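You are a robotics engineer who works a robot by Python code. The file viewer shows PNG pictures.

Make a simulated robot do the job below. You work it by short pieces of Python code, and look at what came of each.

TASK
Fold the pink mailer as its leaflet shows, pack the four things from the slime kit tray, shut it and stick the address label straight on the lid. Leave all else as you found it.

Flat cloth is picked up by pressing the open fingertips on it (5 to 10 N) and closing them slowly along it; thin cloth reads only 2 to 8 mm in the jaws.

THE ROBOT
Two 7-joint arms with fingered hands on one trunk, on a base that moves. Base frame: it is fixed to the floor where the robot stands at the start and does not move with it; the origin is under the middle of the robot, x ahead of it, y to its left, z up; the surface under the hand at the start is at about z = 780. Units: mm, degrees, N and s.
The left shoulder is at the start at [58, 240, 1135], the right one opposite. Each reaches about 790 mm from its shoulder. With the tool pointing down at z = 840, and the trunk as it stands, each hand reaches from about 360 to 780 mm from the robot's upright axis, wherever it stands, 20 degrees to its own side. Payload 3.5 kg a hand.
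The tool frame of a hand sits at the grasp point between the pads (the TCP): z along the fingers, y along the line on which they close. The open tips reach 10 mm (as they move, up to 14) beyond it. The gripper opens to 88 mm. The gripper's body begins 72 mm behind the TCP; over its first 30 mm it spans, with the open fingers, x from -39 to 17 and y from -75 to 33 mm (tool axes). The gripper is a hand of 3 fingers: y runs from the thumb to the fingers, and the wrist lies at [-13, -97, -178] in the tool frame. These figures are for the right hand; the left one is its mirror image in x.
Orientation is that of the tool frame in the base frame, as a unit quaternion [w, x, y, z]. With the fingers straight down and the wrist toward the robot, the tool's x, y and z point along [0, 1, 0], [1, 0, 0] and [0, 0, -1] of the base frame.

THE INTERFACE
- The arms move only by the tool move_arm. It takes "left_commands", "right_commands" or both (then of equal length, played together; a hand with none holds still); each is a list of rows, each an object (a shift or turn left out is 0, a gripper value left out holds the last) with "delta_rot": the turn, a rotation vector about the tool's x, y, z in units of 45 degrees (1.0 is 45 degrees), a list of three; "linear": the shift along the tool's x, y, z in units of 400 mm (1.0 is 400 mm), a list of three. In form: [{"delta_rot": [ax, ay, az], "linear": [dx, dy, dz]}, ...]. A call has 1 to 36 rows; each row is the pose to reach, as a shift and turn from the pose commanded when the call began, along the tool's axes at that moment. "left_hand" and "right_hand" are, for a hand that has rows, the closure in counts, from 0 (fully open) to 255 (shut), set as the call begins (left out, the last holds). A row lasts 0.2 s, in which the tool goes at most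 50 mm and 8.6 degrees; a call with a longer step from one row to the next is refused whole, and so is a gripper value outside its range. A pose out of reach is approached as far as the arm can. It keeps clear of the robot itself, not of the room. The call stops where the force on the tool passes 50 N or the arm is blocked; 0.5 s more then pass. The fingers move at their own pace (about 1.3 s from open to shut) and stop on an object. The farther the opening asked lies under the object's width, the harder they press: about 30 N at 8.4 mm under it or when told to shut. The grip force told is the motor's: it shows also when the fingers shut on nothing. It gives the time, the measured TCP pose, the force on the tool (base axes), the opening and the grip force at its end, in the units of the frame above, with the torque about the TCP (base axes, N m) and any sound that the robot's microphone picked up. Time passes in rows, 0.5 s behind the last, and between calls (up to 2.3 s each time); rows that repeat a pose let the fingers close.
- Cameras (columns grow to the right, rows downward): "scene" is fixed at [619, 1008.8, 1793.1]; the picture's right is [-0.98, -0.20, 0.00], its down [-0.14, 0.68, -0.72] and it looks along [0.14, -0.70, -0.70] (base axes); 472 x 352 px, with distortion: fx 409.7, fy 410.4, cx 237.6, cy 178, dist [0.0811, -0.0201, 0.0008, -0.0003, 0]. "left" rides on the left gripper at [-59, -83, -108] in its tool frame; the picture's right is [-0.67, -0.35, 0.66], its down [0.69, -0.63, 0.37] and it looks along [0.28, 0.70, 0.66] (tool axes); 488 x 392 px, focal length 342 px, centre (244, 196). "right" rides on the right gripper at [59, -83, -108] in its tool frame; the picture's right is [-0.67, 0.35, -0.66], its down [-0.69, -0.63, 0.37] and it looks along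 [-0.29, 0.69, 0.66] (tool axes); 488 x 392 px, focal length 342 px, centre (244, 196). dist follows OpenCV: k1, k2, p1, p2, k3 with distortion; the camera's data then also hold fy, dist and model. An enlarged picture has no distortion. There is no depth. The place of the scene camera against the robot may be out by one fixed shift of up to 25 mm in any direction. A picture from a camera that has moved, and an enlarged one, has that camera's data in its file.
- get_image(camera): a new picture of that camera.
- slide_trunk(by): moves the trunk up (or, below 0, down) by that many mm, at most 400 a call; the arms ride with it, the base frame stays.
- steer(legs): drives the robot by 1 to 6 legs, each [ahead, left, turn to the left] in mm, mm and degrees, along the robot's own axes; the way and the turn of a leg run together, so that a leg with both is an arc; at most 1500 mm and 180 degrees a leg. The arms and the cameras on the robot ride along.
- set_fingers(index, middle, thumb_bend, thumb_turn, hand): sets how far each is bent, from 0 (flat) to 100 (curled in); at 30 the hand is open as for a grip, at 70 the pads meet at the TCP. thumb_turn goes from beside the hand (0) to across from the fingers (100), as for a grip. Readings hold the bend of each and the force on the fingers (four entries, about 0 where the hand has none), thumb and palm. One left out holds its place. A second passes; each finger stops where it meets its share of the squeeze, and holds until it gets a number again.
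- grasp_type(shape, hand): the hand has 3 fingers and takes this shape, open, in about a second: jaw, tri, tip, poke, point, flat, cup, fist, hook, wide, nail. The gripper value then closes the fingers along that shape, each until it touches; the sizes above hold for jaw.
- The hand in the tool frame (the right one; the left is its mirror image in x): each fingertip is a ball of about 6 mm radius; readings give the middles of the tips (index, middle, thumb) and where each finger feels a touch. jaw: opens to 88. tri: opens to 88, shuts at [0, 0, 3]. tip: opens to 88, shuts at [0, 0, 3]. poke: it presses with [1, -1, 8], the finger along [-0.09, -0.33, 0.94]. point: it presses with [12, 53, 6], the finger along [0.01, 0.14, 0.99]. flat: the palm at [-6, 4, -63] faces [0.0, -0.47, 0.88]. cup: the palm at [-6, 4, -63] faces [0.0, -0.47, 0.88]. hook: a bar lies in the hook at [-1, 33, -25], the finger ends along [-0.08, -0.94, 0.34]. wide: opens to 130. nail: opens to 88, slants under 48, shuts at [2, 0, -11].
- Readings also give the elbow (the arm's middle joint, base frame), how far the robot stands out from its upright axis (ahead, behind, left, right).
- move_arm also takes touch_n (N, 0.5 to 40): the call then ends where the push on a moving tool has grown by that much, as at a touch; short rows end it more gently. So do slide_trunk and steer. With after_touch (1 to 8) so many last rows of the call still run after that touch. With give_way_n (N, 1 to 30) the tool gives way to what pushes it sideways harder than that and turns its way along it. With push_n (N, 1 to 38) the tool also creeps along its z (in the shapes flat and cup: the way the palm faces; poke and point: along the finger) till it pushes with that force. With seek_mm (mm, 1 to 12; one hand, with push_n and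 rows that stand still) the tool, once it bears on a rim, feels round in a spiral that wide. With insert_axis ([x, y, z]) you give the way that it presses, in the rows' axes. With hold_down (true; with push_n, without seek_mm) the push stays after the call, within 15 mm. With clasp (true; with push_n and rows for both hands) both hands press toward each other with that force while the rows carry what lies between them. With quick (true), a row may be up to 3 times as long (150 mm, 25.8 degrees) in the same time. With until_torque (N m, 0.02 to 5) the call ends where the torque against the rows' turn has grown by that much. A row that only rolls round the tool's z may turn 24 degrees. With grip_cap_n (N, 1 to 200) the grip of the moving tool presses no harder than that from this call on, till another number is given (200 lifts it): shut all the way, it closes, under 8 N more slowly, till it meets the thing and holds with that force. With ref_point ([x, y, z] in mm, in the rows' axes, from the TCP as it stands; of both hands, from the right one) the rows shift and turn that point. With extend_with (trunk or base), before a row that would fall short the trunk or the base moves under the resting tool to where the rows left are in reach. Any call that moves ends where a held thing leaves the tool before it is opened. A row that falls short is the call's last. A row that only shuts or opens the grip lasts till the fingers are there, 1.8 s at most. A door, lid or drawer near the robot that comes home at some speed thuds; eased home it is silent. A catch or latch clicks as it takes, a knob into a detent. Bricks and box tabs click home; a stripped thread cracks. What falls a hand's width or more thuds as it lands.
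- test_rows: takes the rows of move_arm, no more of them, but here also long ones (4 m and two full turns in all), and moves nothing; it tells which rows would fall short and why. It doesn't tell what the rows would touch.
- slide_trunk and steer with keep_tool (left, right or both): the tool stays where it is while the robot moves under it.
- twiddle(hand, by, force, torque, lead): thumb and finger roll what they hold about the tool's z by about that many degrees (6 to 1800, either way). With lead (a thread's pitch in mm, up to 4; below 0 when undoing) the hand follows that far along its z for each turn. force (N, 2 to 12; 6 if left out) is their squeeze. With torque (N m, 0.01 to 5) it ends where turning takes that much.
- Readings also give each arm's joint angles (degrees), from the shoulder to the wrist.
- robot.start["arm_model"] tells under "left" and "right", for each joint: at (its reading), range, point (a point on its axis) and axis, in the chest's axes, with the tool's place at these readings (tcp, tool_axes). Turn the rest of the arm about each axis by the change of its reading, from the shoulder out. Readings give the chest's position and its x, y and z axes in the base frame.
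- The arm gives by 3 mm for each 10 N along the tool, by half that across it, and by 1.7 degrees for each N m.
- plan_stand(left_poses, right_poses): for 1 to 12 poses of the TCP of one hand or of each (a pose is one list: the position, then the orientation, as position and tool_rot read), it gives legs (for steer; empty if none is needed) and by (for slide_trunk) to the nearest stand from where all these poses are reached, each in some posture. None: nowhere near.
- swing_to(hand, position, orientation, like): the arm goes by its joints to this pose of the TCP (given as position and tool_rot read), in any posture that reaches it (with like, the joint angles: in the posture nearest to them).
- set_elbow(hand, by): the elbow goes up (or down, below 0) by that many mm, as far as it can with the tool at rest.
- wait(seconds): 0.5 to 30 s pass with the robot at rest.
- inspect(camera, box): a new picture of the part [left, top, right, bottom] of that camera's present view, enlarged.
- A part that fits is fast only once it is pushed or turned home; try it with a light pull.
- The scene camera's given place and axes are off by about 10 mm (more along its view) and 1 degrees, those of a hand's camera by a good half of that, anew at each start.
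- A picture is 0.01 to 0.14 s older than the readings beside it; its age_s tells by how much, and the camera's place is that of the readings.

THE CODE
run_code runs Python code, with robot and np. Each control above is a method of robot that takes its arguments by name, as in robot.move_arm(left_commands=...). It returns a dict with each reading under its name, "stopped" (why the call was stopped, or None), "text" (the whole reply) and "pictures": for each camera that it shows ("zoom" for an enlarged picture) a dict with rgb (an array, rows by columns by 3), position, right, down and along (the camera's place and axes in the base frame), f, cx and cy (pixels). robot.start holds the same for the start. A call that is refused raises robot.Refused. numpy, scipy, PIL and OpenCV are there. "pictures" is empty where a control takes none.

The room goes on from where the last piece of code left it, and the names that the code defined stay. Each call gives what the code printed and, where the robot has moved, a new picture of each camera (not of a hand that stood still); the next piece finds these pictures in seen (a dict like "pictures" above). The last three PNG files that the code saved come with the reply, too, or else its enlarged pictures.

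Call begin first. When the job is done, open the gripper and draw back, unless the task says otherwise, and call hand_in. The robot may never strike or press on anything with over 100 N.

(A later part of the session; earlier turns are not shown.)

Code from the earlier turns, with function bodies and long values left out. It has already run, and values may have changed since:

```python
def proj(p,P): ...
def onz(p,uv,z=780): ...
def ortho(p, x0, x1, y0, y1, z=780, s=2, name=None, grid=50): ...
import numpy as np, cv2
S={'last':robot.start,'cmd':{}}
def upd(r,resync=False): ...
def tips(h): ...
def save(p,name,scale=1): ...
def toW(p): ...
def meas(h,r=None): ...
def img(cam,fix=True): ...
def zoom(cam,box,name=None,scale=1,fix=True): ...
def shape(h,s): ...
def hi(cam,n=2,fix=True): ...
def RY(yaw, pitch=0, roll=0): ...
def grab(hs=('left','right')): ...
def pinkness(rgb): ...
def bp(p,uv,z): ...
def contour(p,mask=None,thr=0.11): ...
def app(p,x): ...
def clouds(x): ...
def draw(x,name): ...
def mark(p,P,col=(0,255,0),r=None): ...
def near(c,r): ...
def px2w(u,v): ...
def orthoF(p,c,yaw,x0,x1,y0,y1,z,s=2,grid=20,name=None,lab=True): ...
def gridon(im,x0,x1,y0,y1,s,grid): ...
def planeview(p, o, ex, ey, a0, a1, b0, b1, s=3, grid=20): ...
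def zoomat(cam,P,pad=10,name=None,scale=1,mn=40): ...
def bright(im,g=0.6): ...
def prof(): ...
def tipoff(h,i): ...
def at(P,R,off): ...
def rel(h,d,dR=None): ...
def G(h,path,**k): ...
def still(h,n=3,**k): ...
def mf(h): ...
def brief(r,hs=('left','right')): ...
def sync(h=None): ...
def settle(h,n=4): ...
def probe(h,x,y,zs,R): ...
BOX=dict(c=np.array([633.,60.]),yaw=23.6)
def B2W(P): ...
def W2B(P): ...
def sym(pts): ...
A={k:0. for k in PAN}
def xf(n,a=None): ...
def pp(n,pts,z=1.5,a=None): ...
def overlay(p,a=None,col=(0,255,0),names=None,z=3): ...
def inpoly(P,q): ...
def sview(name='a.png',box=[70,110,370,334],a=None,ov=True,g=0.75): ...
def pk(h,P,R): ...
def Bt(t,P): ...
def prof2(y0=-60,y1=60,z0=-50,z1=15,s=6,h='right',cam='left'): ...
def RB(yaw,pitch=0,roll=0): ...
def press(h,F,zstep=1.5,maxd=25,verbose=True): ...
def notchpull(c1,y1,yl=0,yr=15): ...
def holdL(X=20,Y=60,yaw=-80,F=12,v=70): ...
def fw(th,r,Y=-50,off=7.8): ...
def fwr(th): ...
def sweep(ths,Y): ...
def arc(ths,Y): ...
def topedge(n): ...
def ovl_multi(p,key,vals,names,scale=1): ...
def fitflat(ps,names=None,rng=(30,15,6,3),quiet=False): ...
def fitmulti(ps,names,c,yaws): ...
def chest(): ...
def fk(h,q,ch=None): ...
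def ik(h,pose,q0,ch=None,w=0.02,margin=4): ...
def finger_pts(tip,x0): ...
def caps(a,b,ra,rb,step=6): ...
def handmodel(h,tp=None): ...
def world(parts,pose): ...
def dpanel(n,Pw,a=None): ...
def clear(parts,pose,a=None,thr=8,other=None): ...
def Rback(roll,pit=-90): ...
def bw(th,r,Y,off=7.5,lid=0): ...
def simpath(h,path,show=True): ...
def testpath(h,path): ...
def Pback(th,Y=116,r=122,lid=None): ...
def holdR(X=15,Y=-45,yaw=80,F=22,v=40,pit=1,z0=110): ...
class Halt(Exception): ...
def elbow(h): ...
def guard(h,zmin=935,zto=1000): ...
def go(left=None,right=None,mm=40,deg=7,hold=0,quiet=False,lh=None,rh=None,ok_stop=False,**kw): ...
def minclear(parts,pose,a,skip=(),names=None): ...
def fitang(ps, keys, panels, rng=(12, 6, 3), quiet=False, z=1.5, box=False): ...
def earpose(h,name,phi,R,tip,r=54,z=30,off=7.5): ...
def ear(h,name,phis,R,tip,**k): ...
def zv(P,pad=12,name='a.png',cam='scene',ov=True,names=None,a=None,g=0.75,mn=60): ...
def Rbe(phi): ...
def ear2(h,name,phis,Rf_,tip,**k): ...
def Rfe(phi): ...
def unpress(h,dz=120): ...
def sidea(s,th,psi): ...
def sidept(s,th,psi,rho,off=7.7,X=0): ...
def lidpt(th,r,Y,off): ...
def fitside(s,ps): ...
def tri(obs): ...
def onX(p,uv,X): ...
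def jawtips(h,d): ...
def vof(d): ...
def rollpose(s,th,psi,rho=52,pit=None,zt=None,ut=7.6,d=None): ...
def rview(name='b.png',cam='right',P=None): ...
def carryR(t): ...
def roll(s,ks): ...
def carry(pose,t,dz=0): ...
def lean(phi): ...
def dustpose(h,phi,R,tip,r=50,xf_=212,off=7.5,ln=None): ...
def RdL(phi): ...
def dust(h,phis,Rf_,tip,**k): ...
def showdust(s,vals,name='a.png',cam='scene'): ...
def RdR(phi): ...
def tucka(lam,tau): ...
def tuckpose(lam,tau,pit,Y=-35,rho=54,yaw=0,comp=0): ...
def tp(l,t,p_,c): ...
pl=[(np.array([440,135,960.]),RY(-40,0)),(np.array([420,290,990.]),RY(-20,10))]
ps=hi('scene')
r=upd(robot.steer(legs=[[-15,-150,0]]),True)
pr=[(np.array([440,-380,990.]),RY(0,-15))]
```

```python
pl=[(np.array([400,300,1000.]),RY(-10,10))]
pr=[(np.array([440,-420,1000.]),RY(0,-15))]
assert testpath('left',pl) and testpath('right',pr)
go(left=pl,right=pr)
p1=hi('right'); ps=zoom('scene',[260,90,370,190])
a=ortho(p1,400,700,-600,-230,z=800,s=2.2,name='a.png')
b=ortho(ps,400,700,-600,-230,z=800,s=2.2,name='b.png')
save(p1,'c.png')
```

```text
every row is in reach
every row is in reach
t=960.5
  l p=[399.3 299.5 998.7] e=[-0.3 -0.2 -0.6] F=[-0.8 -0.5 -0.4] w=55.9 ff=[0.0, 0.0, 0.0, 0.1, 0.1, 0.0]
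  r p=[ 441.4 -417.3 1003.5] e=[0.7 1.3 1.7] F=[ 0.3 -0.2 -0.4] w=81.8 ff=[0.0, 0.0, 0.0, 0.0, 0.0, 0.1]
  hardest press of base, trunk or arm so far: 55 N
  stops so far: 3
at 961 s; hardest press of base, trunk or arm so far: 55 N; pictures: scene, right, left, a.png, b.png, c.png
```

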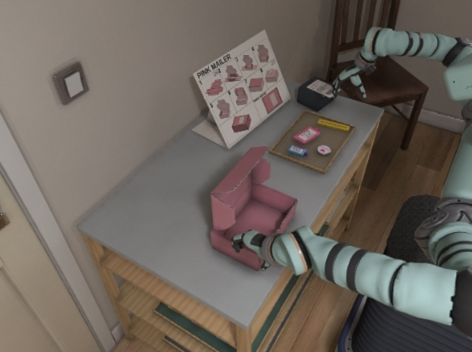

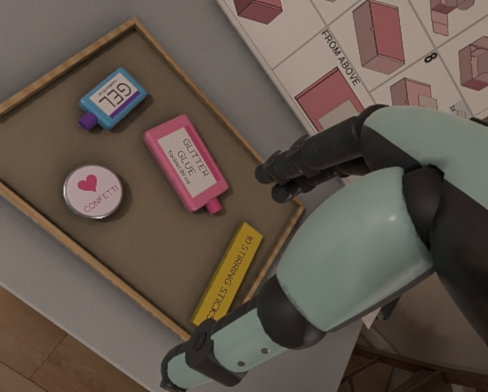

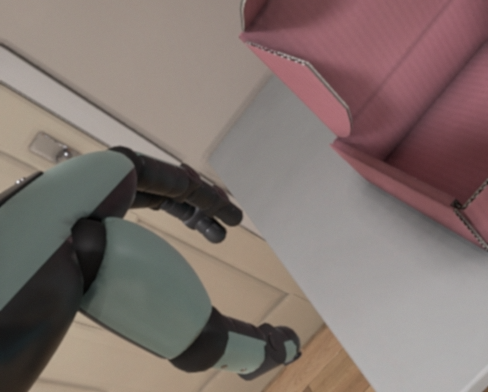

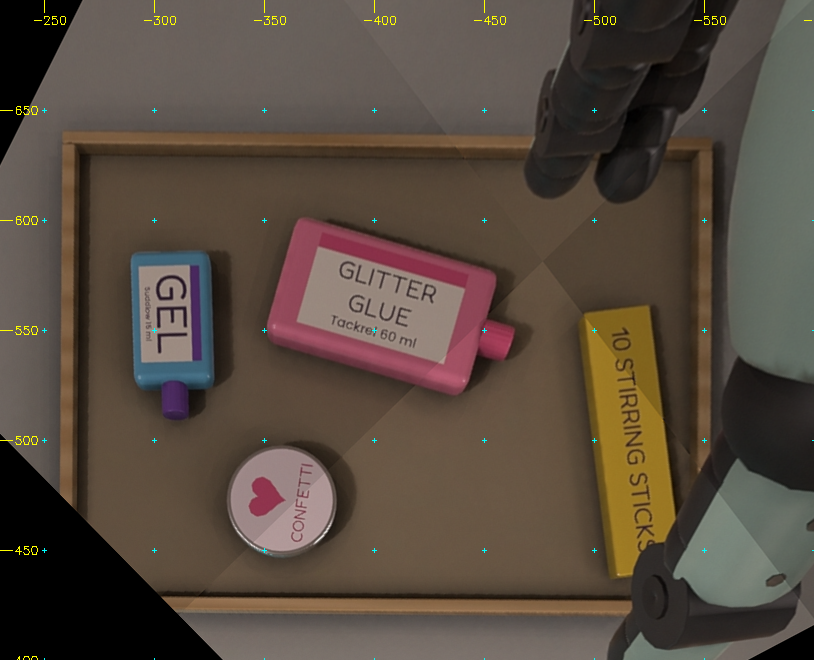

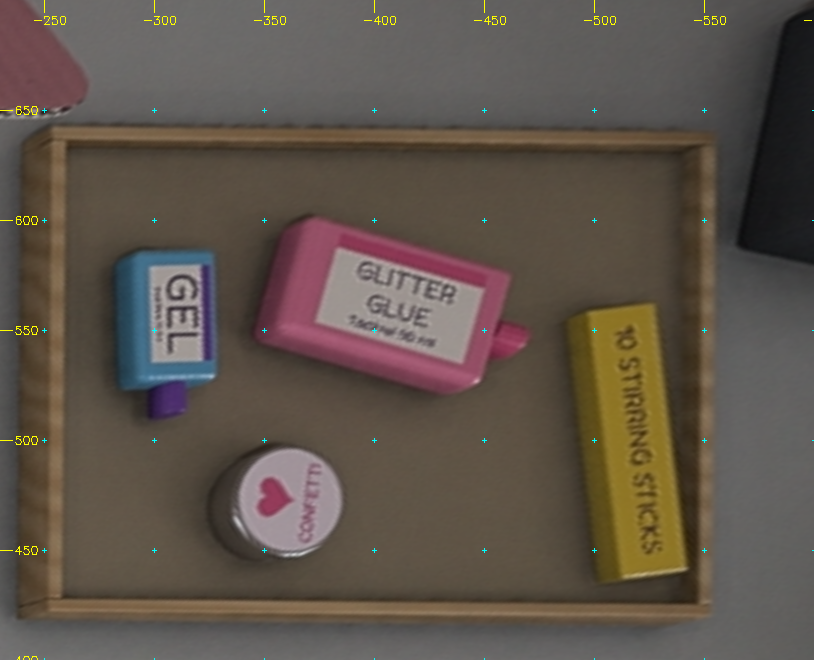

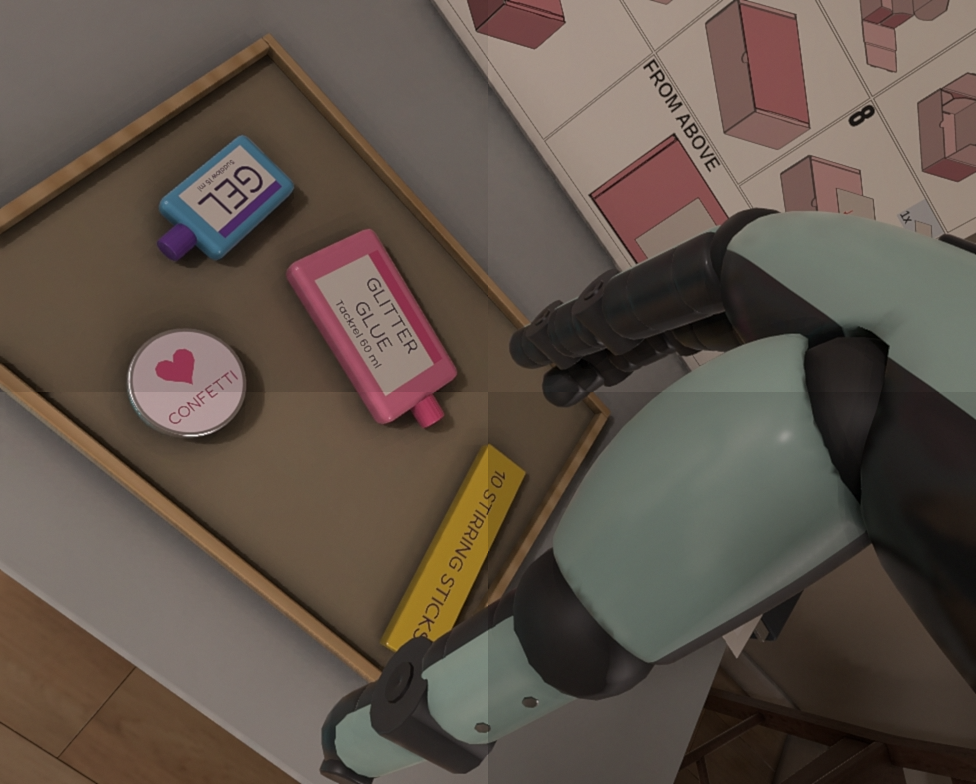

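```python
def o2w(u,v,z=800): return np.array([700-v/2.2,-230-u/2.2,z])
def t2(ua,ub):
    A_=o2w(*ua);B_=o2w(*ub)
    return tri([(p1,np.ravel(proj(p1,A_))),(ps,np.ravel(proj(ps,B_)))])
for n,ua,ub in [('gel1',(138,265),(149,265)),('gel2',(201,361),(213,359)),('glue1',(321,232),(340,233)),('glue2',(446,363),(463,364)),('glue3',(296,325),(315,323)),('heart',(285,499),(292,498)),('st1',(651,306),(655,303)),('st2',(584,313),(584,310)),('st3',(615,577),(619,577)),('rim',(63,132),(52,127)),('rim2',(711,139),(716,133))]:
    print(n,t2(ua,ub))
print(p1['position'],ps['position'])
```

```text
gel1 (array([ 577.6, -293.5,  803.7]), [0.2, 0.2])
gel2 (array([ 534.6, -321.9,  804.1]), [0.5, 0.5])
glue1 (array([ 590.3, -375.7,  807.2]), [0.4, 0.4])
glue2 (array([ 531.5, -431.1,  807.5]), [0.0, 0.0])
glue3 (array([ 549.5, -364.6,  807. ]), [0.7, 0.7])
heart (array([ 472.6, -359.6,  802.6]), [0.1, 0.1])
st1 (array([ 561. , -525.5,  801.2]), [0.7, 0.7])
st2 (array([ 558.7, -495.9,  799.3]), [0.6, 0.6])
st3 (array([ 437.2, -508.6,  802. ]), [0.2, 0.2])
rim (array([ 643.7, -257.3,  796. ]), [0.5, 0.5])
rim2 (array([ 638.2, -553.9,  800.1]), [1.2, 1.2])
[ 385.5 -363.8 1126.9] [ 137.4  780.8 1792.2]
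at 961 s; hardest press of base, trunk or arm so far: 55 N; pictures: none, as the robot has not moved
```

```python
hm=handmodel('right',jawtips('right',70))
print(type(hm), len(hm))
for k in (hm if not isinstance(hm,dict) else hm.items()): print(k if not isinstance(hm,dict) else (k[0],np.shape(k[1][0]),k[1][1:] if len(k[1])>1 else ''))
print(clear(hm,(B2W([10,0,15]),RB(0,5)),A,thr=15))
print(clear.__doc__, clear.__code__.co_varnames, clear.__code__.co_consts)
```

```text
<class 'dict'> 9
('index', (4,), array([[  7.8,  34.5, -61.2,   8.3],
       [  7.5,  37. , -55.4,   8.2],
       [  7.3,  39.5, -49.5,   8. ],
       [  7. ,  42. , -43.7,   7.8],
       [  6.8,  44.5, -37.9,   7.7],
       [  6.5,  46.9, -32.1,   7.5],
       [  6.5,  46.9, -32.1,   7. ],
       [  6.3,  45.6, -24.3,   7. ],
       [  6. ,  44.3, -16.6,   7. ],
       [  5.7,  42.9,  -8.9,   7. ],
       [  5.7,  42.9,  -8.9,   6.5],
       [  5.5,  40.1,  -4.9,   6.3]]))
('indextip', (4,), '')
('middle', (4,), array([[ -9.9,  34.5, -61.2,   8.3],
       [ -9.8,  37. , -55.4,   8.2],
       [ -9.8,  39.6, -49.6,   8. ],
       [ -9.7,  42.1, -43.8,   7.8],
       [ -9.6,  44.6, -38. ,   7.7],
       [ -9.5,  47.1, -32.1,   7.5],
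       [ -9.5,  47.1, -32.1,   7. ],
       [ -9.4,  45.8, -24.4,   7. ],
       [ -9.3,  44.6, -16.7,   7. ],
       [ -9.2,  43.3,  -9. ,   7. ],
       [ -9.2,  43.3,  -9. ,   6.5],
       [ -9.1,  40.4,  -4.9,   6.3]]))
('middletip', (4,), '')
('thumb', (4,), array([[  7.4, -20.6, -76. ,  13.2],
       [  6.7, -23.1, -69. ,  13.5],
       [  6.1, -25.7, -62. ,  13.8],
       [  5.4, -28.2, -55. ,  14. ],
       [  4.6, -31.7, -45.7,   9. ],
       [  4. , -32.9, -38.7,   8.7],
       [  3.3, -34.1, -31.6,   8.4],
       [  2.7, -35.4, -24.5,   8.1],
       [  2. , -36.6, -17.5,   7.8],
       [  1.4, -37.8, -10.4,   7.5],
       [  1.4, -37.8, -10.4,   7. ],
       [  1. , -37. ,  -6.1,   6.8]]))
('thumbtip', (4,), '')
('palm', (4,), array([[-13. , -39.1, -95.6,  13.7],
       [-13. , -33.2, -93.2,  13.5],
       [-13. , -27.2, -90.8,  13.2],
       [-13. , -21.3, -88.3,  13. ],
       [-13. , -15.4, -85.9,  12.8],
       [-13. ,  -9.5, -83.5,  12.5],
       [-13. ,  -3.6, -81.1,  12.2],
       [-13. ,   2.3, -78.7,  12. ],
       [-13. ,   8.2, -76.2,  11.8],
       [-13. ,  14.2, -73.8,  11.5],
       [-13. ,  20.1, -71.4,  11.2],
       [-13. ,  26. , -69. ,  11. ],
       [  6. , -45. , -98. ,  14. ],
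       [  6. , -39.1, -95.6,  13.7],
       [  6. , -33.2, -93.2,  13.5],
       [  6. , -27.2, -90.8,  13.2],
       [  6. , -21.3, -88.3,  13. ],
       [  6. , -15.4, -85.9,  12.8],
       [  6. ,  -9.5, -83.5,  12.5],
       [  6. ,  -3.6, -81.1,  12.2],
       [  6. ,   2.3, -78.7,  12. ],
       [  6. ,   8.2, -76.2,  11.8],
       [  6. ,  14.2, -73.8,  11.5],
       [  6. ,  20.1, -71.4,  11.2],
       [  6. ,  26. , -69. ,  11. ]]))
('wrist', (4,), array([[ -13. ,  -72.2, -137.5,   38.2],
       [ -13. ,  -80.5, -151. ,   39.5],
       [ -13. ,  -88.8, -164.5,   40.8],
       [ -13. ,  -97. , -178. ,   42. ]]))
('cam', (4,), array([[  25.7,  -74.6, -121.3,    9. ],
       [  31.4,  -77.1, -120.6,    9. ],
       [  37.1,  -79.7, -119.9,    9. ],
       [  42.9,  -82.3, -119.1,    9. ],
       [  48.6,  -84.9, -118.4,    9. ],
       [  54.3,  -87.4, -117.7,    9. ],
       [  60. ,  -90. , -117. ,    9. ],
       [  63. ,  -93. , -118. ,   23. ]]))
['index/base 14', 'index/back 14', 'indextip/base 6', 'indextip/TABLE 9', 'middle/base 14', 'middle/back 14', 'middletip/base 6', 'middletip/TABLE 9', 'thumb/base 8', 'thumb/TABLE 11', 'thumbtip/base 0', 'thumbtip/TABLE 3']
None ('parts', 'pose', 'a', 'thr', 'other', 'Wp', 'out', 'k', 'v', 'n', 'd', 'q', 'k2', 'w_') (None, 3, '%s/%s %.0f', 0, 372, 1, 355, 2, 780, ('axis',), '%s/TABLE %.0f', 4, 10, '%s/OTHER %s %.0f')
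at 961 s; hardest press of base, trunk or arm so far: 55 N; pictures: none, as the robot has not moved
```

```python
def mind(hm,pose,a=None,skip=('base','TABLE')):
    o=clear(hm,pose,a or A,thr=40)
    o=[(float(s.split()[-1]),s) for s in o if not any('/'+k in s for k in skip)]
    return min(o) if o else (40,'')
for d,name in ((84,'glue'),(58,'narrow')):
  hm=handmodel('right',jawtips('right',d))
  for yaw in (0,45,90):
    print(name,'yaw',yaw)
    for X in (40,25,10,-5,-20,-35):
        print('  X',X,[int(min(mind(hm,(B2W([X,Y,z]),RB(yaw,0)))[0] for z in (16,60,110))) for Y in (70,50,25,0,-25,-50,-70)])
```

```text
glue yaw 0
  X 40 [-8, -8, -8, -8, -8, -8, -8]
  X 25 [-8, -8, -8, -8, -8, -8, -8]
  X 10 [7, 7, 7, 7, 7, 7, 4]
  X -5 [16, 22, 22, 22, 22, 22, 5]
  X -20 [7, 7, 7, 7, 7, 7, 6]
  X -35 [-6, -6, -6, -6, -6, -6, -6]
glue yaw 45
  X 40 [-20, -20, -20, -20, -22, -33, -15]
  X 25 [-8, -6, -6, -6, -10, -19, -14]
  X 10 [-8, 7, 8, 8, 2, -4, -7]
  X -5 [-8, 6, 22, 22, 16, 11, 4]
  X -20 [-8, 5, 20, 20, 20, 20, 4]
  X -35 [-8, 5, 5, 5, 5, 5, 4]
glue yaw 90
  X 40 [-39, -39, -39, -39, -40, -30, -14]
  X 25 [-36, -36, -36, -37, -39, -28, -14]
  X 10 [-40, -40, -40, -40, -38, -27, -14]
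  X -5 [-34, -34, -34, -39, -37, -26, -13]
  X -20 [-21, -21, -21, -27, -25, -19, -7]
  X -35 [-8, -7, -7, -12, -10, -6, -7]
narrow yaw 0
  X 40 [-8, -8, -8, -8, -8, -8, -8]
  X 25 [-1, -1, -1, -1, -1, -1, -1]
  X 10 [14, 14, 14, 14, 14, 14, 4]
  X -5 [16, 24, 24, 24, 24, 24, 5]
  X -20 [15, 15, 15, 15, 15, 15, 6]
  X -35 [0, 0, 0, 0, 0, 0, 0]
narrow yaw 45
  X 40 [-20, -20, -20, -20, -22, -33, -15]
  X 25 [-8, -6, -6, -6, -10, -19, -14]
  X 10 [-8, 8, 8, 8, 2, -4, -7]
  X -5 [-8, 10, 22, 22, 16, 11, 4]
  X -20 [-5, 10, 22, 22, 22, 21, 9]
  X -35 [-3, 7, 7, 7, 7, 7, 7]
narrow yaw 90
  X 40 [-39, -39, -39, -39, -40, -30, -14]
  X 25 [-36, -36, -36, -37, -39, -28, -14]
  X 10 [-40, -40, -40, -40, -38, -27, -14]
  X -5 [-34, -34, -34, -39, -37, -26, -13]
  X -20 [-21, -21, -21, -27, -25, -19, -2]
  X -35 [-8, -7, -7, -12, -10, -6, -2]
at 961 s; hardest press of base, trunk or arm so far: 55 N; pictures: none, as the robot has not moved
```

```python
tin=np.array([472.6,-358.5,798.])
pr=[(tin+[0,0,120],RY(30,0)),(tin+[0,0,45],RY(30,0))]
assert testpath('right',pr)
G('right',pr,rh=vof(76),hold=2)
print(elbow('right'),tips('right'))
p2=hi('right')
save(p2,'c.png')
ortho(p2,410,620,-480,-260,z=802.6,s=3,name='a.png')
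```

```text
every row is in reach
t=965.4
  r p=[ 471.3 -357.8  843.2] e=[-0.9  0.5  0.1] F=[ 0.4 -0.4 -0.1] w=64.9 ff=[0.0, 0.0, 0.0, 0.0, 0.0, 0.0]
  hardest press of base, trunk or arm so far: 55 N
  stops so far: 3
[ 176.9 -603.7  982.2] [[ 500.2 -335.4  840.3]
 [ 508.9 -347.1  840.1]
 [ 438.8 -377.7  840.1]]
at 965 s; hardest press of base, trunk or arm so far: 55 N; pictures: scene, right, c.png, a.png
```

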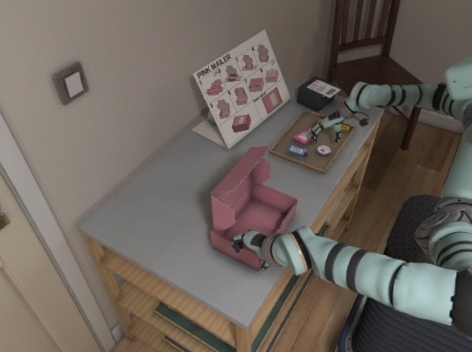

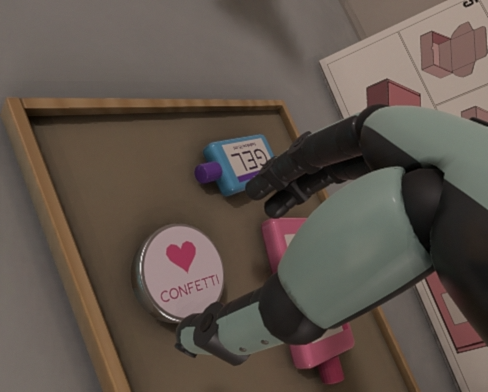

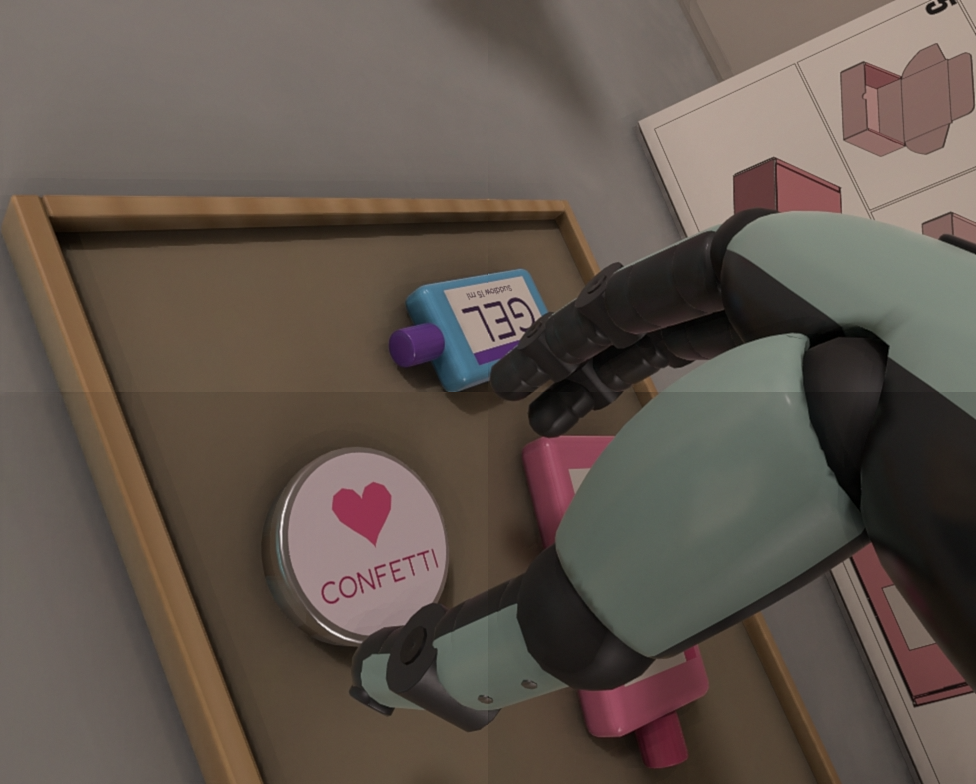

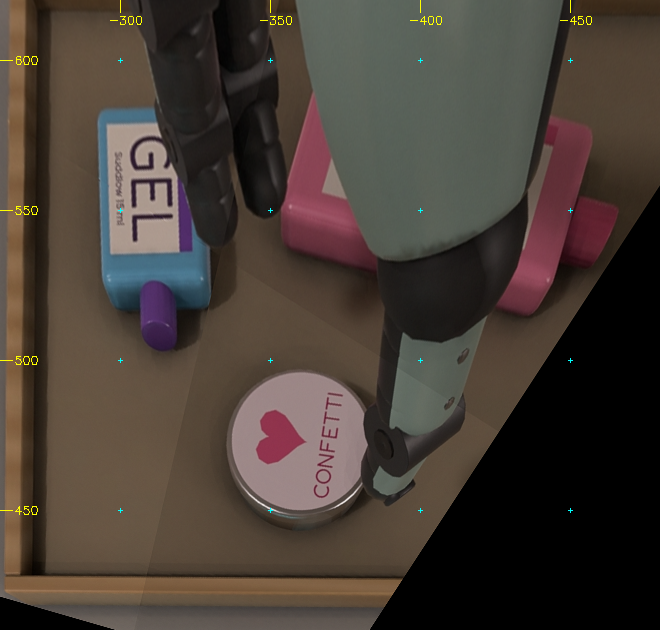

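```python
tin=np.array([473.0,-359.0,798.])
G('right',[(tin+[0,0,15],RY(30,0))],mm=15,quiet=True)
G('right',[(tin,RY(30,0))],mm=5,touch_n=4,ok_stop=True)
print(S['last']['stopped'])
still('right',8,rh=255,grip_cap_n=12)
print(S['last']['right_gripper_force'],S['last']['right_fingertips'])
G('right',[(tin+[0,0,30],RY(30,0))],mm=10)
```

```text
t=967.6
  r p=[ 472.5 -357.6  797.7] e=[-0.4  1.1 -0.2] F=[0.3 0.1 1.3] w=64.9 ff=[0.1, 0.3, 0.1, 0.0, 0.1, 0.1]
  right_touch: [None, [-7.1, 40.1, 10.2], None]
  hardest press of base, trunk or arm so far: 55 N
  stops so far: 3
None
t=970.8
  r p=[ 472.5 -357.7  797.8] e=[-0.4  1.  -0.1] F=[ 0.2 -0.1  0.2] w=41.7 ff=[7.8, 4.0, 0.0, 0.1, 11.4, 0.1]
  right_touch: [[3.9, 22.3, 1.9], [-7.7, 20.5, 2.5], [-0.1, -27.9, 2.7]]
  hardest press of base, trunk or arm so far: 55 N
  stops so far: 3
12.0 [[4.8, 25.0, 2.6], [-11.0, 24.6, 3.7], [0.9, -30.8, 2.6]]
t=972.0
  r p=[ 472.4 -358.9  828.5] e=[-0.5  0.1  0.4] F=[-0.1  0.7  0.3] w=41.6 ff=[7.7, 3.9, 0.0, 0.1, 11.4, 0.0]
  right_touch: [[3.9, 22.1, 3.2], [-8.1, 20.9, 2.0], [0.4, -27.7, 2.9]]
  hardest press of base, trunk or arm so far: 55 N
  stops so far: 3
at 972 s; hardest press of base, trunk or arm so far: 55 N; pictures: scene, right
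```

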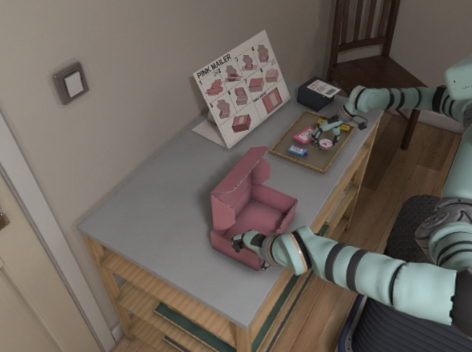

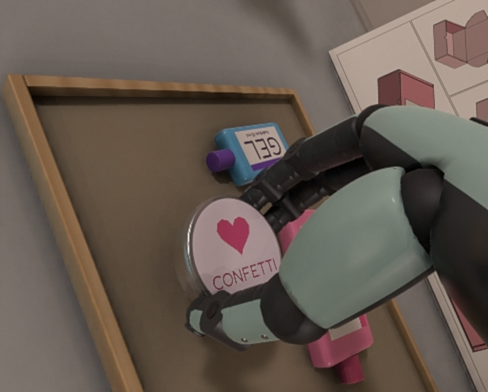

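```python
def chk(h,path,d,n=6):
    hm=handmodel(h,jawtips(h,d)); out=[]
    p0,R0=S['cmd'][h]
    from scipy.spatial.transform import Rotation as Rr, Slerp
    for p,R in path:
        sl=Slerp([0,1],Rr.from_matrix([R0,R]))
        out.append(min(mind(hm,(p0+(p-p0)*t,sl(t).as_matrix())) for t in np.linspace(0,1,n)))
        p0,R0=p,R
    return out
pr=[(np.array([465,-340,900.]),RY(20,0)),(B2W([-55,-200,125]),RB(5,0)),(B2W([-50,-56,125]),RB(0,0)),(B2W([-10,-56,105]),RB(0,0)),(B2W([0,-56,60]),RB(0,0)),(B2W([10,-56,25]),RB(0,0))]
print(chk('right',pr,56))
assert testpath('right',pr)
G('right',pr[:4],mm=35)
print(elbow('right'))
sview('a.png',[170,100,340,270])
```

```text
[(40, ''), (40, ''), (9.0, 'index/dR 9'), (19.0, 'palm/dR 19'), (19.0, 'palm/dR 19'), (15.0, 'index/back 15')]
every row is in reach
t=978.4
  r p=[500.3  27.8 887.7] e=[ 0.2 -1.1  2.4] F=[ 0.3  0.6 -0.2] w=40.5 ff=[7.9, 4.1, 0.1, 0.1, 11.4, 0.0]
  right_touch: [[4.8, 22.2, 2.8], [-7.5, 20.7, 2.3], [0.0, -26.6, 3.5]]
  hardest press of base, trunk or arm so far: 55 N
  stops so far: 3
[ 331.2 -259.5 1034.6]
at 978 s; hardest press of base, trunk or arm so far: 55 N; pictures: scene, right, a.png
```

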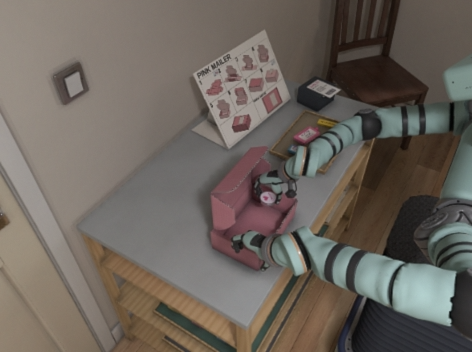

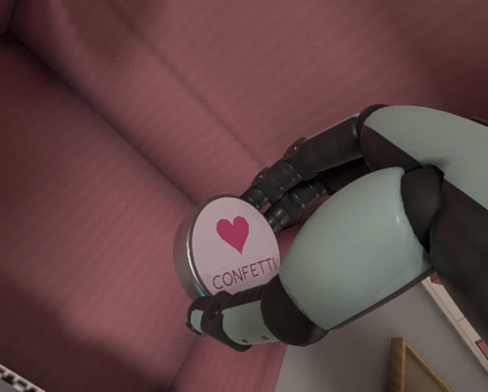

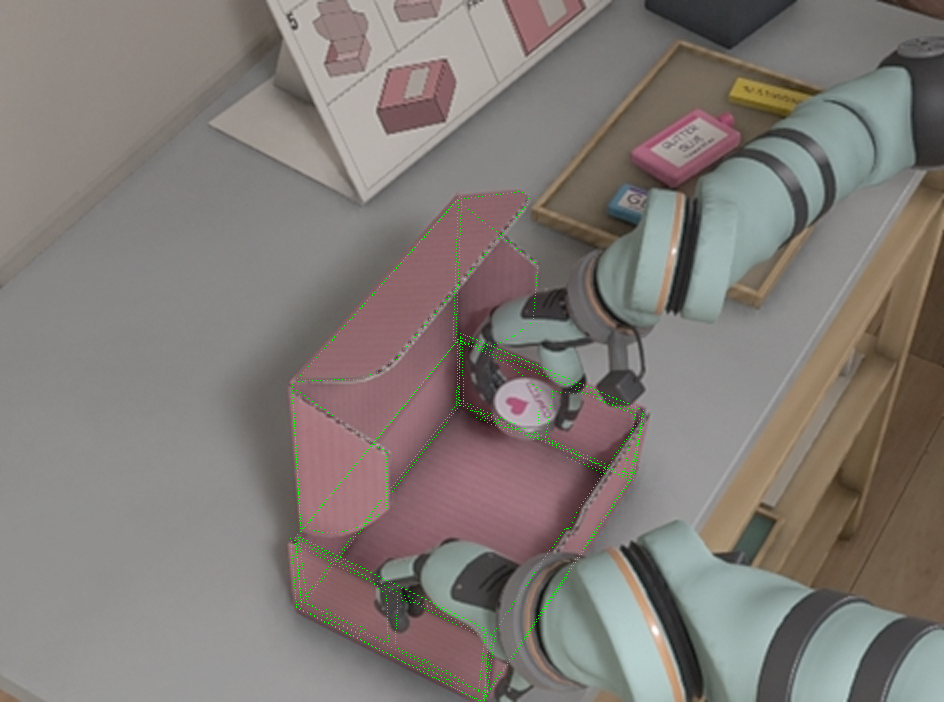

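```python
G('right',pr[4:],mm=20,quiet=True)
G('right',[(B2W([12,-56,12.5]),RB(0,0))],mm=3,touch_n=3,ok_stop=True)
print(S['last']['stopped'])
sync('right') if S['last']['stopped'] else None
still('right',5,rh=vof(64))
print(S['last']['right_fingertips'])
G('right',[(B2W([8,-56,50]),RB(0,0))],mm=10)
```

```text
t=981.2
  r p=[522.8  28.4 793.8] e=[ 0.8 -0.6  1.3] F=[0.8 0.6 1.8] w=40.5 ff=[8.2, 4.0, 0.0, 0.1, 11.3, 0.0]
  right_touch: [[4.9, 21.7, 3.1], [-9.0, 21.0, 3.3], [-0.3, -27.1, 2.7]]
  hardest press of base, trunk or arm so far: 55 N
  stops so far: 3
None
t=983.2
  r p=[522.9  28.4 793.5] e=[ 0.9 -0.6  1. ] F=[-0.2  0.4  1. ] w=52.3 ff=[0.0, 0.8, 0.1, 0.0, 0.1, 0.0]
  right_touch: [None, [-5.7, 31.1, 9.2], None]
  hardest press of base, trunk or arm so far: 55 N
  stops so far: 3
[[4.8, 30.8, 3.6], [-9.7, 31.3, 4.2], [0.3, -33.9, 1.9]]
t=984.6
  r p=[517.8  30.2 830.5] e=[-0.2  1.1  0.4] F=[-0.2  0.5  0. ] w=51.9 ff=[0.0, 0.0, 0.1, 0.1, 0.0, 0.1]
  hardest press of base, trunk or arm so far: 55 N
  stops so far: 3
at 985 s; hardest press of base, trunk or arm so far: 55 N; pictures: scene, right
```

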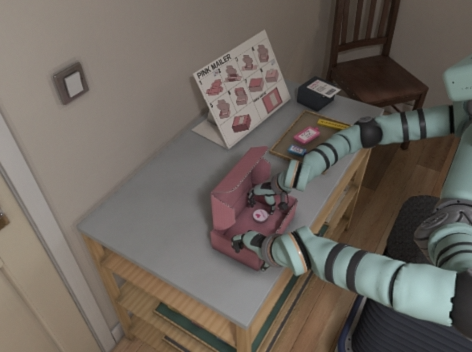

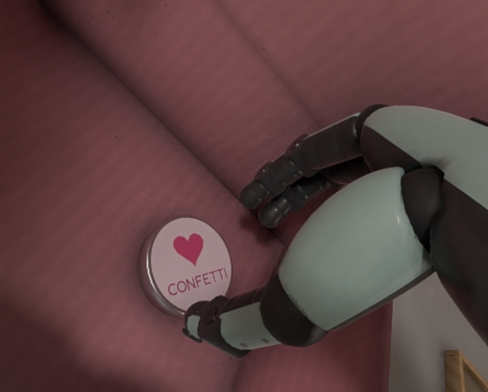

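```python
p3=img('right')
print(W2B(onz(p3,(188,261),798)))
hmc=handmodel('right',jawtips('right',13))
print(hmc['index'][6:],hmc['thumb'][:5])
for pit in (0,-5,-10):
    for X in (-38,-34,-30,0,10):
        print(pit,X,mind(hmc,(B2W([X,-55,15]),RB(0,pit))))
```

```text
[  8.6 -52.6  18. ]
[[  6.5  26.2 -29.4   7.5]
 [  6.5  26.2 -29.4   7. ]
 [  6.3  22.7 -22.4   7. ]
 [  6.   19.2 -15.4   7. ]
 [  5.7  15.7  -8.5   7. ]
 [  5.7  15.7  -8.5   6.5]
 [  5.5  12.4  -4.6   6.3]] [[  8.  -18.  -83.   13. ]
 [  7.3 -18.5 -75.6  13.2]
 [  6.6 -19.  -68.2  13.5]
 [  6.  -19.5 -60.8  13.8]
 [  5.3 -20.1 -53.4  14. ]]
0 -38 (7.0, 'thumb/front 7')
0 -34 (11.0, 'thumb/front 11')
0 -30 (15.0, 'thumb/front 15')
0 0 (25.0, 'wrist/front 25')
0 10 (26.0, 'index/back 26')
-5 -38 (12.0, 'thumb/front 12')
-5 -34 (16.0, 'thumb/front 16')
-5 -30 (20.0, 'thumb/front 20')
-5 0 (29.0, 'palm/dR 29')
-5 10 (20.0, 'index/back 20')
-10 -38 (17.0, 'thumb/front 17')
-10 -34 (21.0, 'thumb/front 21')
-10 -30 (25.0, 'thumb/front 25')
-10 0 (22.0, 'wrist/dR 22')
-10 10 (14.0, 'index/back 14')
at 985 s; hardest press of base, trunk or arm so far: 55 N; pictures: none, as the robot has not moved
```

```python
still('right',7,rh=250)
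G('right',[(B2W([-38,-53,50]),RB(0,-2))],mm=15,quiet=True)
G('right',[(B2W([-38,-53,15]),RB(0,-2))],mm=6,touch_n=4)
G('right',[(B2W([2,-58,15]),RB(0,-2))],mm=4,touch_n=4)
G('right',[(B2W([-10,-56,40]),RB(0,0)),(B2W([-15,-50,70]),RB(0,0))],mm=15)
p3=hi('right')
orthoF(p3,BOX['c'],0,-85,85,-125,125,798,s=3,name='a.png')
```

```text
t=988.1
  r p=[517.6  30.5 830.6] e=[-0.4  1.3  0.5] F=[0.1 0.  0.1] w=1.5 ff=[0.0, 0.0, 0.0, 0.0, 0.0, 0.1]
  hardest press of base, trunk or arm so far: 55 N
  stops so far: 3
t=991.1
  r p=[472.9  32.1 794.8] e=[ 0.8  0.1 -0.2] F=[-0.   0.4 -0.9] w=1.5 ff=[0.0, 0.0, 0.1, 0.0, 0.1, 0.0]
  hardest press of base, trunk or arm so far: 55 N
  stops so far: 3
t=993.7
  r p=[513.2  26.8 795. ] e=[ 1.1 -0.2 -0. ] F=[ 0.6  0.4 -1. ] w=1.5 ff=[0.2, 0.0, 0.0, 0.0, 0.0, 0.1]
  hardest press of base, trunk or arm so far: 55 N
  stops so far: 3
t=995.1
  r p=[494.9  34.7 850. ] e=[-0.1 -0.3 -0. ] F=[-0.4 -0.5  0.2] w=1.5 ff=[0.1, 0.1, 0.1, 0.0, 0.0, 0.0]
  hardest press of base, trunk or arm so far: 55 N
  stops so far: 3
at 995 s; hardest press of base, trunk or arm so far: 55 N; pictures: scene, right, a.png
```

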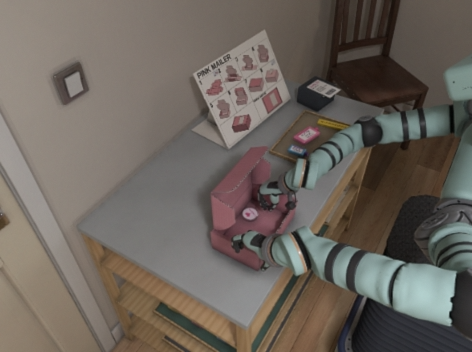

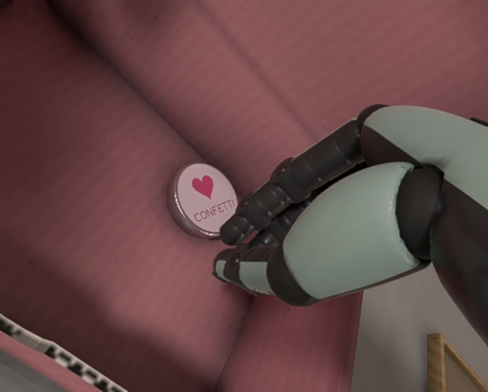

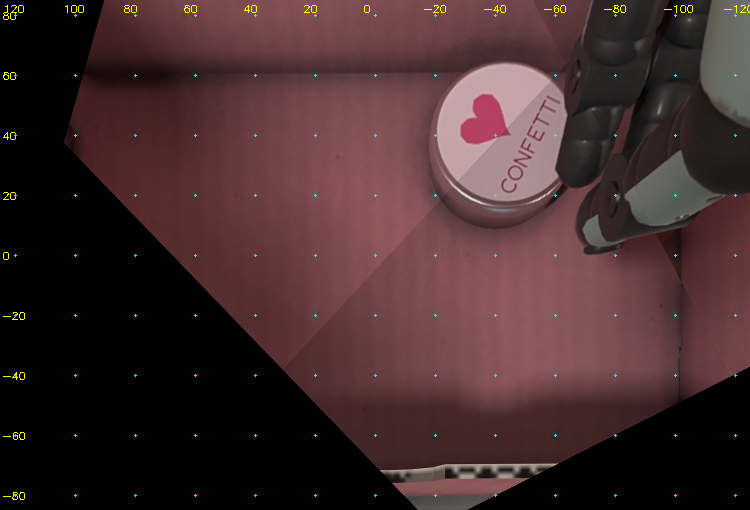

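```python
glue=np.array([560.9,-403.4,800.])
pr=[(B2W([-20,-50,105]),RB(0,0)),(B2W([-55,-56,125]),RB(0,0)),(B2W([-55,-200,125]),RB(0,0)),(glue+[-30,30,100],RY(-10,0)),(glue+[0,0,45],RY(-15,0))]
print(chk('right',pr,13))
assert testpath('right',pr)
G('right',pr[:3],mm=40,quiet=True)
G('right',pr[3:],mm=40,rh=vof(86),hold=2)
print(elbow('right'),S['last']['right_joint angles'])
p2=hi('right')
im=ortho(p2,470,640,-490,-300,z=807,s=4)
print(type(im))
def drawtips(im,x1,y1,s,h='right'):
    import cv2
    im=np.array(im).copy()
    for t in list(tips(h))+[meas(h)[0]]:
        cv2.circle(im,(int((y1-t[1])*s),int((x1-t[0])*s)),int(6*s),(0,255,0),1)
    return im
from PIL import Image
Image.fromarray(drawtips(im,640,-300,4)).save('a.png')
```

```text
[(25.0, 'palm/dR 25'), (25.0, 'palm/dR 25'), (22.0, 'index/dR 22'), (40, ''), (40, '')]
every row is in reach
t=1001.8
  r p=[ 560.1 -404.   845.8] e=[-0.8 -0.6  0.7] F=[ 0.4 -0.3 -0.8] w=75.9 ff=[0.0, 0.1, 0.0, 0.0, 0.1, 0.0]
  hardest press of base, trunk or arm so far: 55 N
  stops so far: 3
[ 234.5 -565.4  990.2] [52.6, 56.8, -36.3, 99.7, 66.0, -94.9, 87.2]
<class 'numpy.ndarray'>
at 1002 s; hardest press of base, trunk or arm so far: 55 N; pictures: scene, right, a.png
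```

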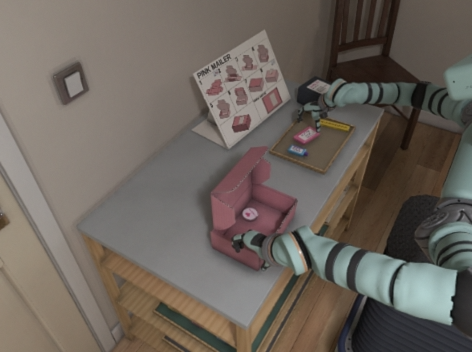

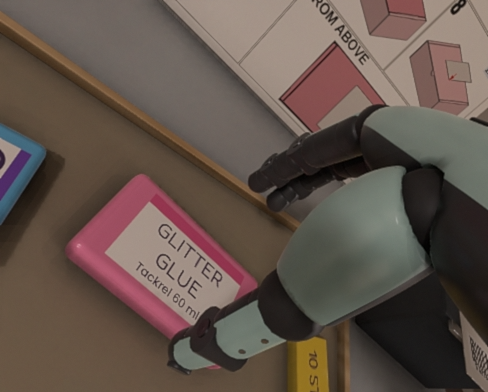

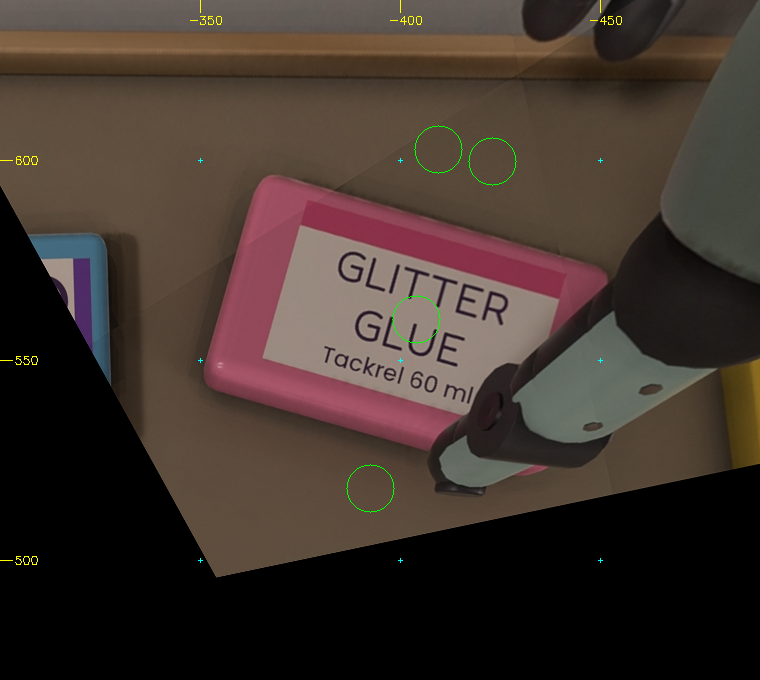

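```python
glue=np.array([561.5,-402.5,800.])
G('right',[(glue+[0,0,15],RY(-15,0))],mm=15,quiet=True)
G('right',[(glue,RY(-15,0))],mm=5,touch_n=4)
still('right',8,rh=255,grip_cap_n=14)
print(S['last']['right_gripper_force'],S['last']['right_fingertips'])
G('right',[(glue+[0,0,30],RY(-15,0))],mm=8)
```

```text
t=1004.1
  r p=[ 561.1 -402.9  800.4] e=[-0.3 -0.3  0.4] F=[ 1.  -0.1 -0.1] w=75.9 ff=[0.0, 0.0, 0.1, 0.0, 0.1, 0.1]
  hardest press of base, trunk or arm so far: 55 N
  stops so far: 3
t=1007.1
  r p=[ 561.3 -402.9  800. ] e=[-0.2 -0.4 -0. ] F=[ 0.   0.1 -0. ] w=48.8 ff=[8.1, 5.5, 0.1, 0.0, 13.4, 0.0]
  right_touch: [[5.0, 28.2, 3.3], [-9.2, 27.9, 4.0], [0.3, -27.2, 3.9]]
  hardest press of base, trunk or arm so far: 55 N
  stops so far: 3
14.4 [[5.1, 30.9, 3.2], [-8.9, 30.5, 4.6], [-0.1, -31.3, 3.4]]
t=1008.3
  r p=[ 561.6 -401.9  828.2] e=[ 0.1  0.6 -1.6] F=[ 0.1 -0.9 -1. ] w=48.8 ff=[8.2, 5.6, 0.0, 0.0, 13.6, 0.1]
  right_touch: [[4.7, 27.9, 2.5], [-8.9, 28.2, 4.1], [0.3, -27.1, 3.1]]
  hardest press of base, trunk or arm so far: 55 N
  stops so far: 3
at 1008 s; hardest press of base, trunk or arm so far: 55 N; pictures: scene, right
```

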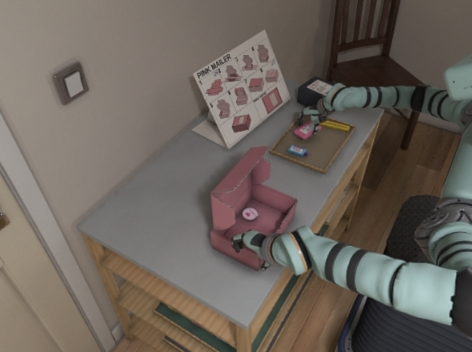

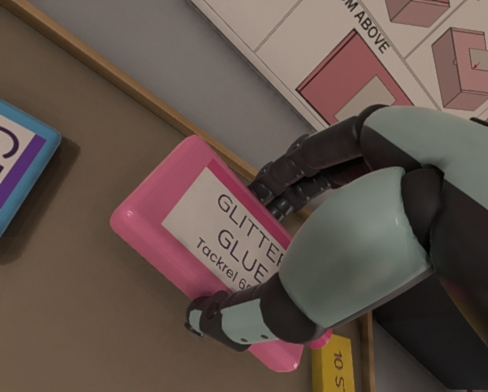

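```python
pr=[(np.array([520,-380,900.]),RY(-10,0)),(B2W([-55,-230,130]),RB(0,0)),(B2W([-55,30,130]),RB(0,0)),(B2W([-10,40,110]),RB(0,0)),(B2W([0,42,60]),RB(0,0)),(B2W([8,42,25]),RB(0,0))]
print(chk('right',pr,66))
assert testpath('right',pr)
G('right',pr[:4],mm=35)
print(elbow('right'))
G('right',pr[4:5],mm=20)
sview('a.png',[170,100,340,270])
```

```text
[(40, ''), (40, ''), (16.0, 'index/dR 16'), (32.0, 'index/lid 32'), (22.0, 'middle/lid 22'), (14.0, 'middle/back 14')]
right hand would fall short: row 8, 9, 10 (row 8: the arm would meet the robot's body; short by 48.0 mm and 0.0 degrees; no clear posture reaches the last pose from here; it does with the base 71.0 mm ahead and 71.0 to the left; with extend_with the robot looks for a place from which the rows are in reach)
Traceback (most recent call last):
  File "code122", line 3, in <module>
    assert testpath('right',pr)
           ~~~~~~~~^^^^^^^^^^^^
AssertionError
at 1008 s; hardest press of base, trunk or arm so far: 55 N; pictures: scene
```

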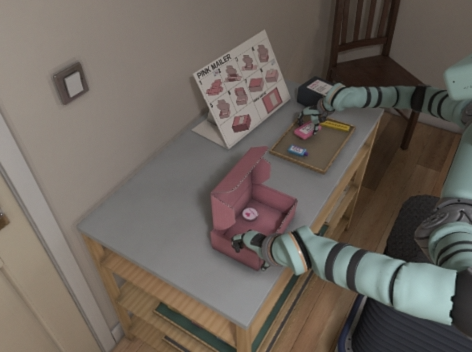

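```python
G('right',[(np.array([520,-380,900.]),RY(-10,0)),(B2W([-55,-400,130]),RB(0,0))],mm=35,quiet=True)
r=upd(robot.steer(legs=[[0,130,0]]),True)
print(r['stopped'], toW([*r['robot x, y, heading'][:2],0]), r['robot x, y, heading'][2], meas('right')[0])
pr=[(B2W([-55,-230,130]),RB(0,0)),(B2W([-55,30,130]),RB(0,0)),(B2W([-10,40,110]),RB(0,0)),(B2W([0,42,60]),RB(0,0)),(B2W([8,42,25]),RB(0,0))]
print(chk('right',pr,66))
assert testpath('right',pr)
G('right',pr[:3],mm=35)
print(elbow('right'))
G('right',pr[3:4],mm=20)
sview('a.png',[170,100,340,270])
```

```text
None [-40.8  10.9   0. ] -19.9 [ 455.2 -183.7  911.6]
[(40, ''), (16.0, 'index/dR 16'), (32.0, 'index/lid 32'), (22.0, 'middle/lid 22'), (14.0, 'middle/back 14')]
every row is in reach
t=1016.0
  r p=[501.4 125.1 889.9] e=[ 1.1  0.1 -0.1] F=[ 0.5  1.3 -1. ] w=48.5 ff=[8.2, 5.4, 0.1, 0.0, 13.5, 0.0]
  right_touch: [[5.4, 27.9, 2.6], [-9.7, 27.4, 4.4], [0.0, -27.0, 2.4]]
  hardest press of base, trunk or arm so far: 55 N
  stops so far: 3
[ 336.1 -169.5 1025.8]
t=1017.0
  r p=[509.  126.8 840.3] e=[-1.  -0.2  0.3] F=[ 1.3 -0.1 -1.5] w=48.5 ff=[8.1, 5.3, 0.0, 0.1, 13.5, 0.0]
  right_touch: [[4.6, 27.8, 2.7], [-9.2, 27.8, 4.4], [0.0, -27.0, 2.6]]
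  hardest press of base, trunk or arm so far: 55 N
  stops so far: 3
at 1017 s; hardest press of base, trunk or arm so far: 55 N; pictures: scene, right, left, a.png
```

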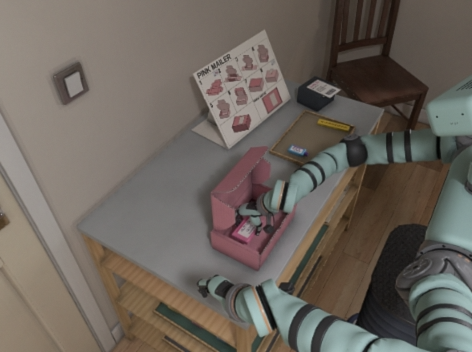

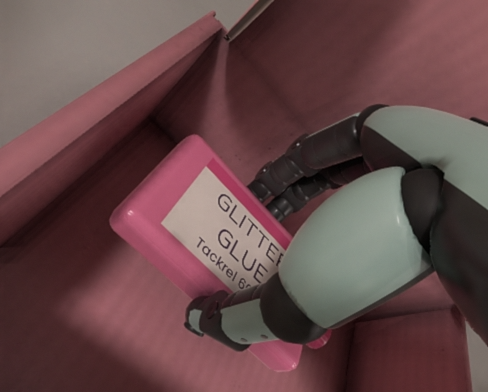

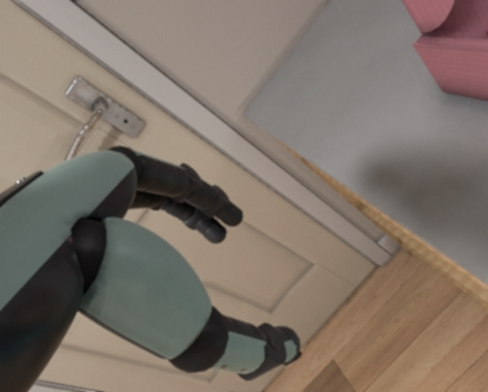

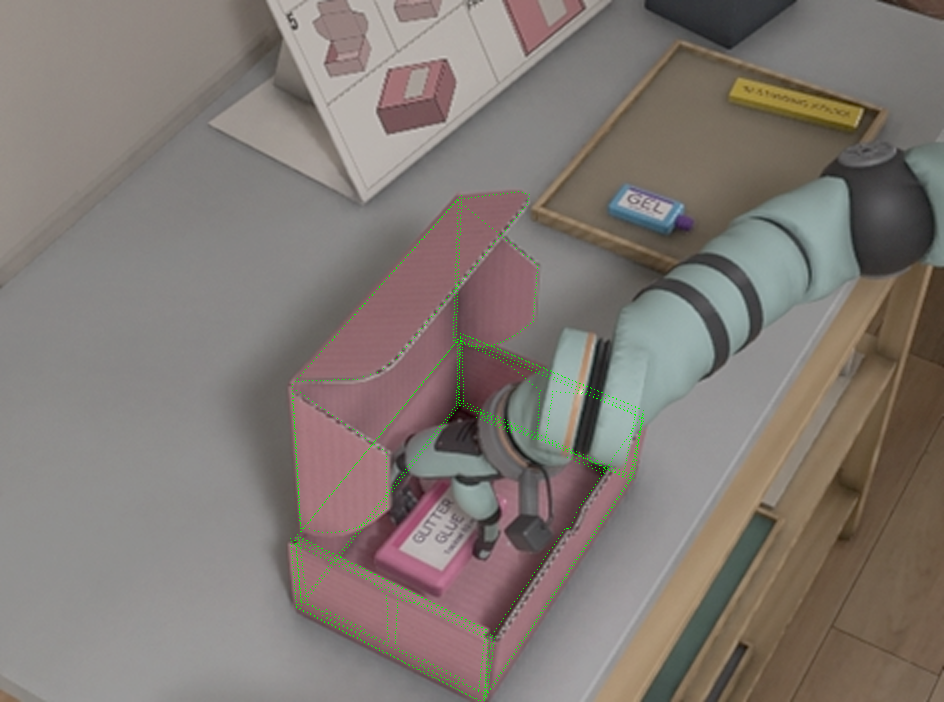

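```python
G('right',[(B2W([8,42,24]),RB(0,0))],mm=12,quiet=True)
G('right',[(B2W([8,42,14.5]),RB(0,0))],mm=3,touch_n=3,ok_stop=True)
print(S['last']['stopped'])
sync('right') if S['last']['stopped'] else None
still('right',5,rh=vof(76))
print(S['last']['right_fingertips'])
pr=[(B2W([7,42,45]),RB(0,0)),(B2W([-10,40,105]),RB(0,0))]
G('right',pr,mm=15)
p3=hi('right')
orthoF(p3,BOX['c'],0,-85,85,-125,125,802,s=3,name='a.png')
```

```text
t=1019.3
  r p=[518.5 126.2 796. ] e=[ 0.4 -0.7  1.2] F=[-1.5  0.2  0.7] w=48.5 ff=[8.0, 5.7, 0.1, 0.0, 13.8, 0.0]
  right_touch: [[4.4, 27.9, 4.2], [-9.0, 27.7, 4.0], [0.4, -27.3, 3.8]]
  hardest press of base, trunk or arm so far: 55 N
  stops so far: 3
None
t=1021.5
  r p=[518.5 126.2 796.1] e=[ 0.4 -0.7  1.3] F=[ 0.1  0.1 -0.2] w=65.0 ff=[0.0, 0.0, 0.0, 0.0, 0.0, 0.0]
  hardest press of base, trunk or arm so far: 55 N
  stops so far: 3
[[4.4, 37.6, 3.6], [-8.8, 37.9, 4.7], [-0.6, -38.7, 2.4]]
t=1023.5
  r p=[500.5 122.9 885.5] e=[ 0.5 -1.8  0.4] F=[ 0.8 -0.1 -0.9] w=65.0 ff=[0.0, 0.0, 0.1, 0.1, 0.1, 0.1]
  hardest press of base, trunk or arm so far: 55 N
  stops so far: 3
at 1024 s; hardest press of base, trunk or arm so far: 55 N; pictures: scene, right, a.png
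```

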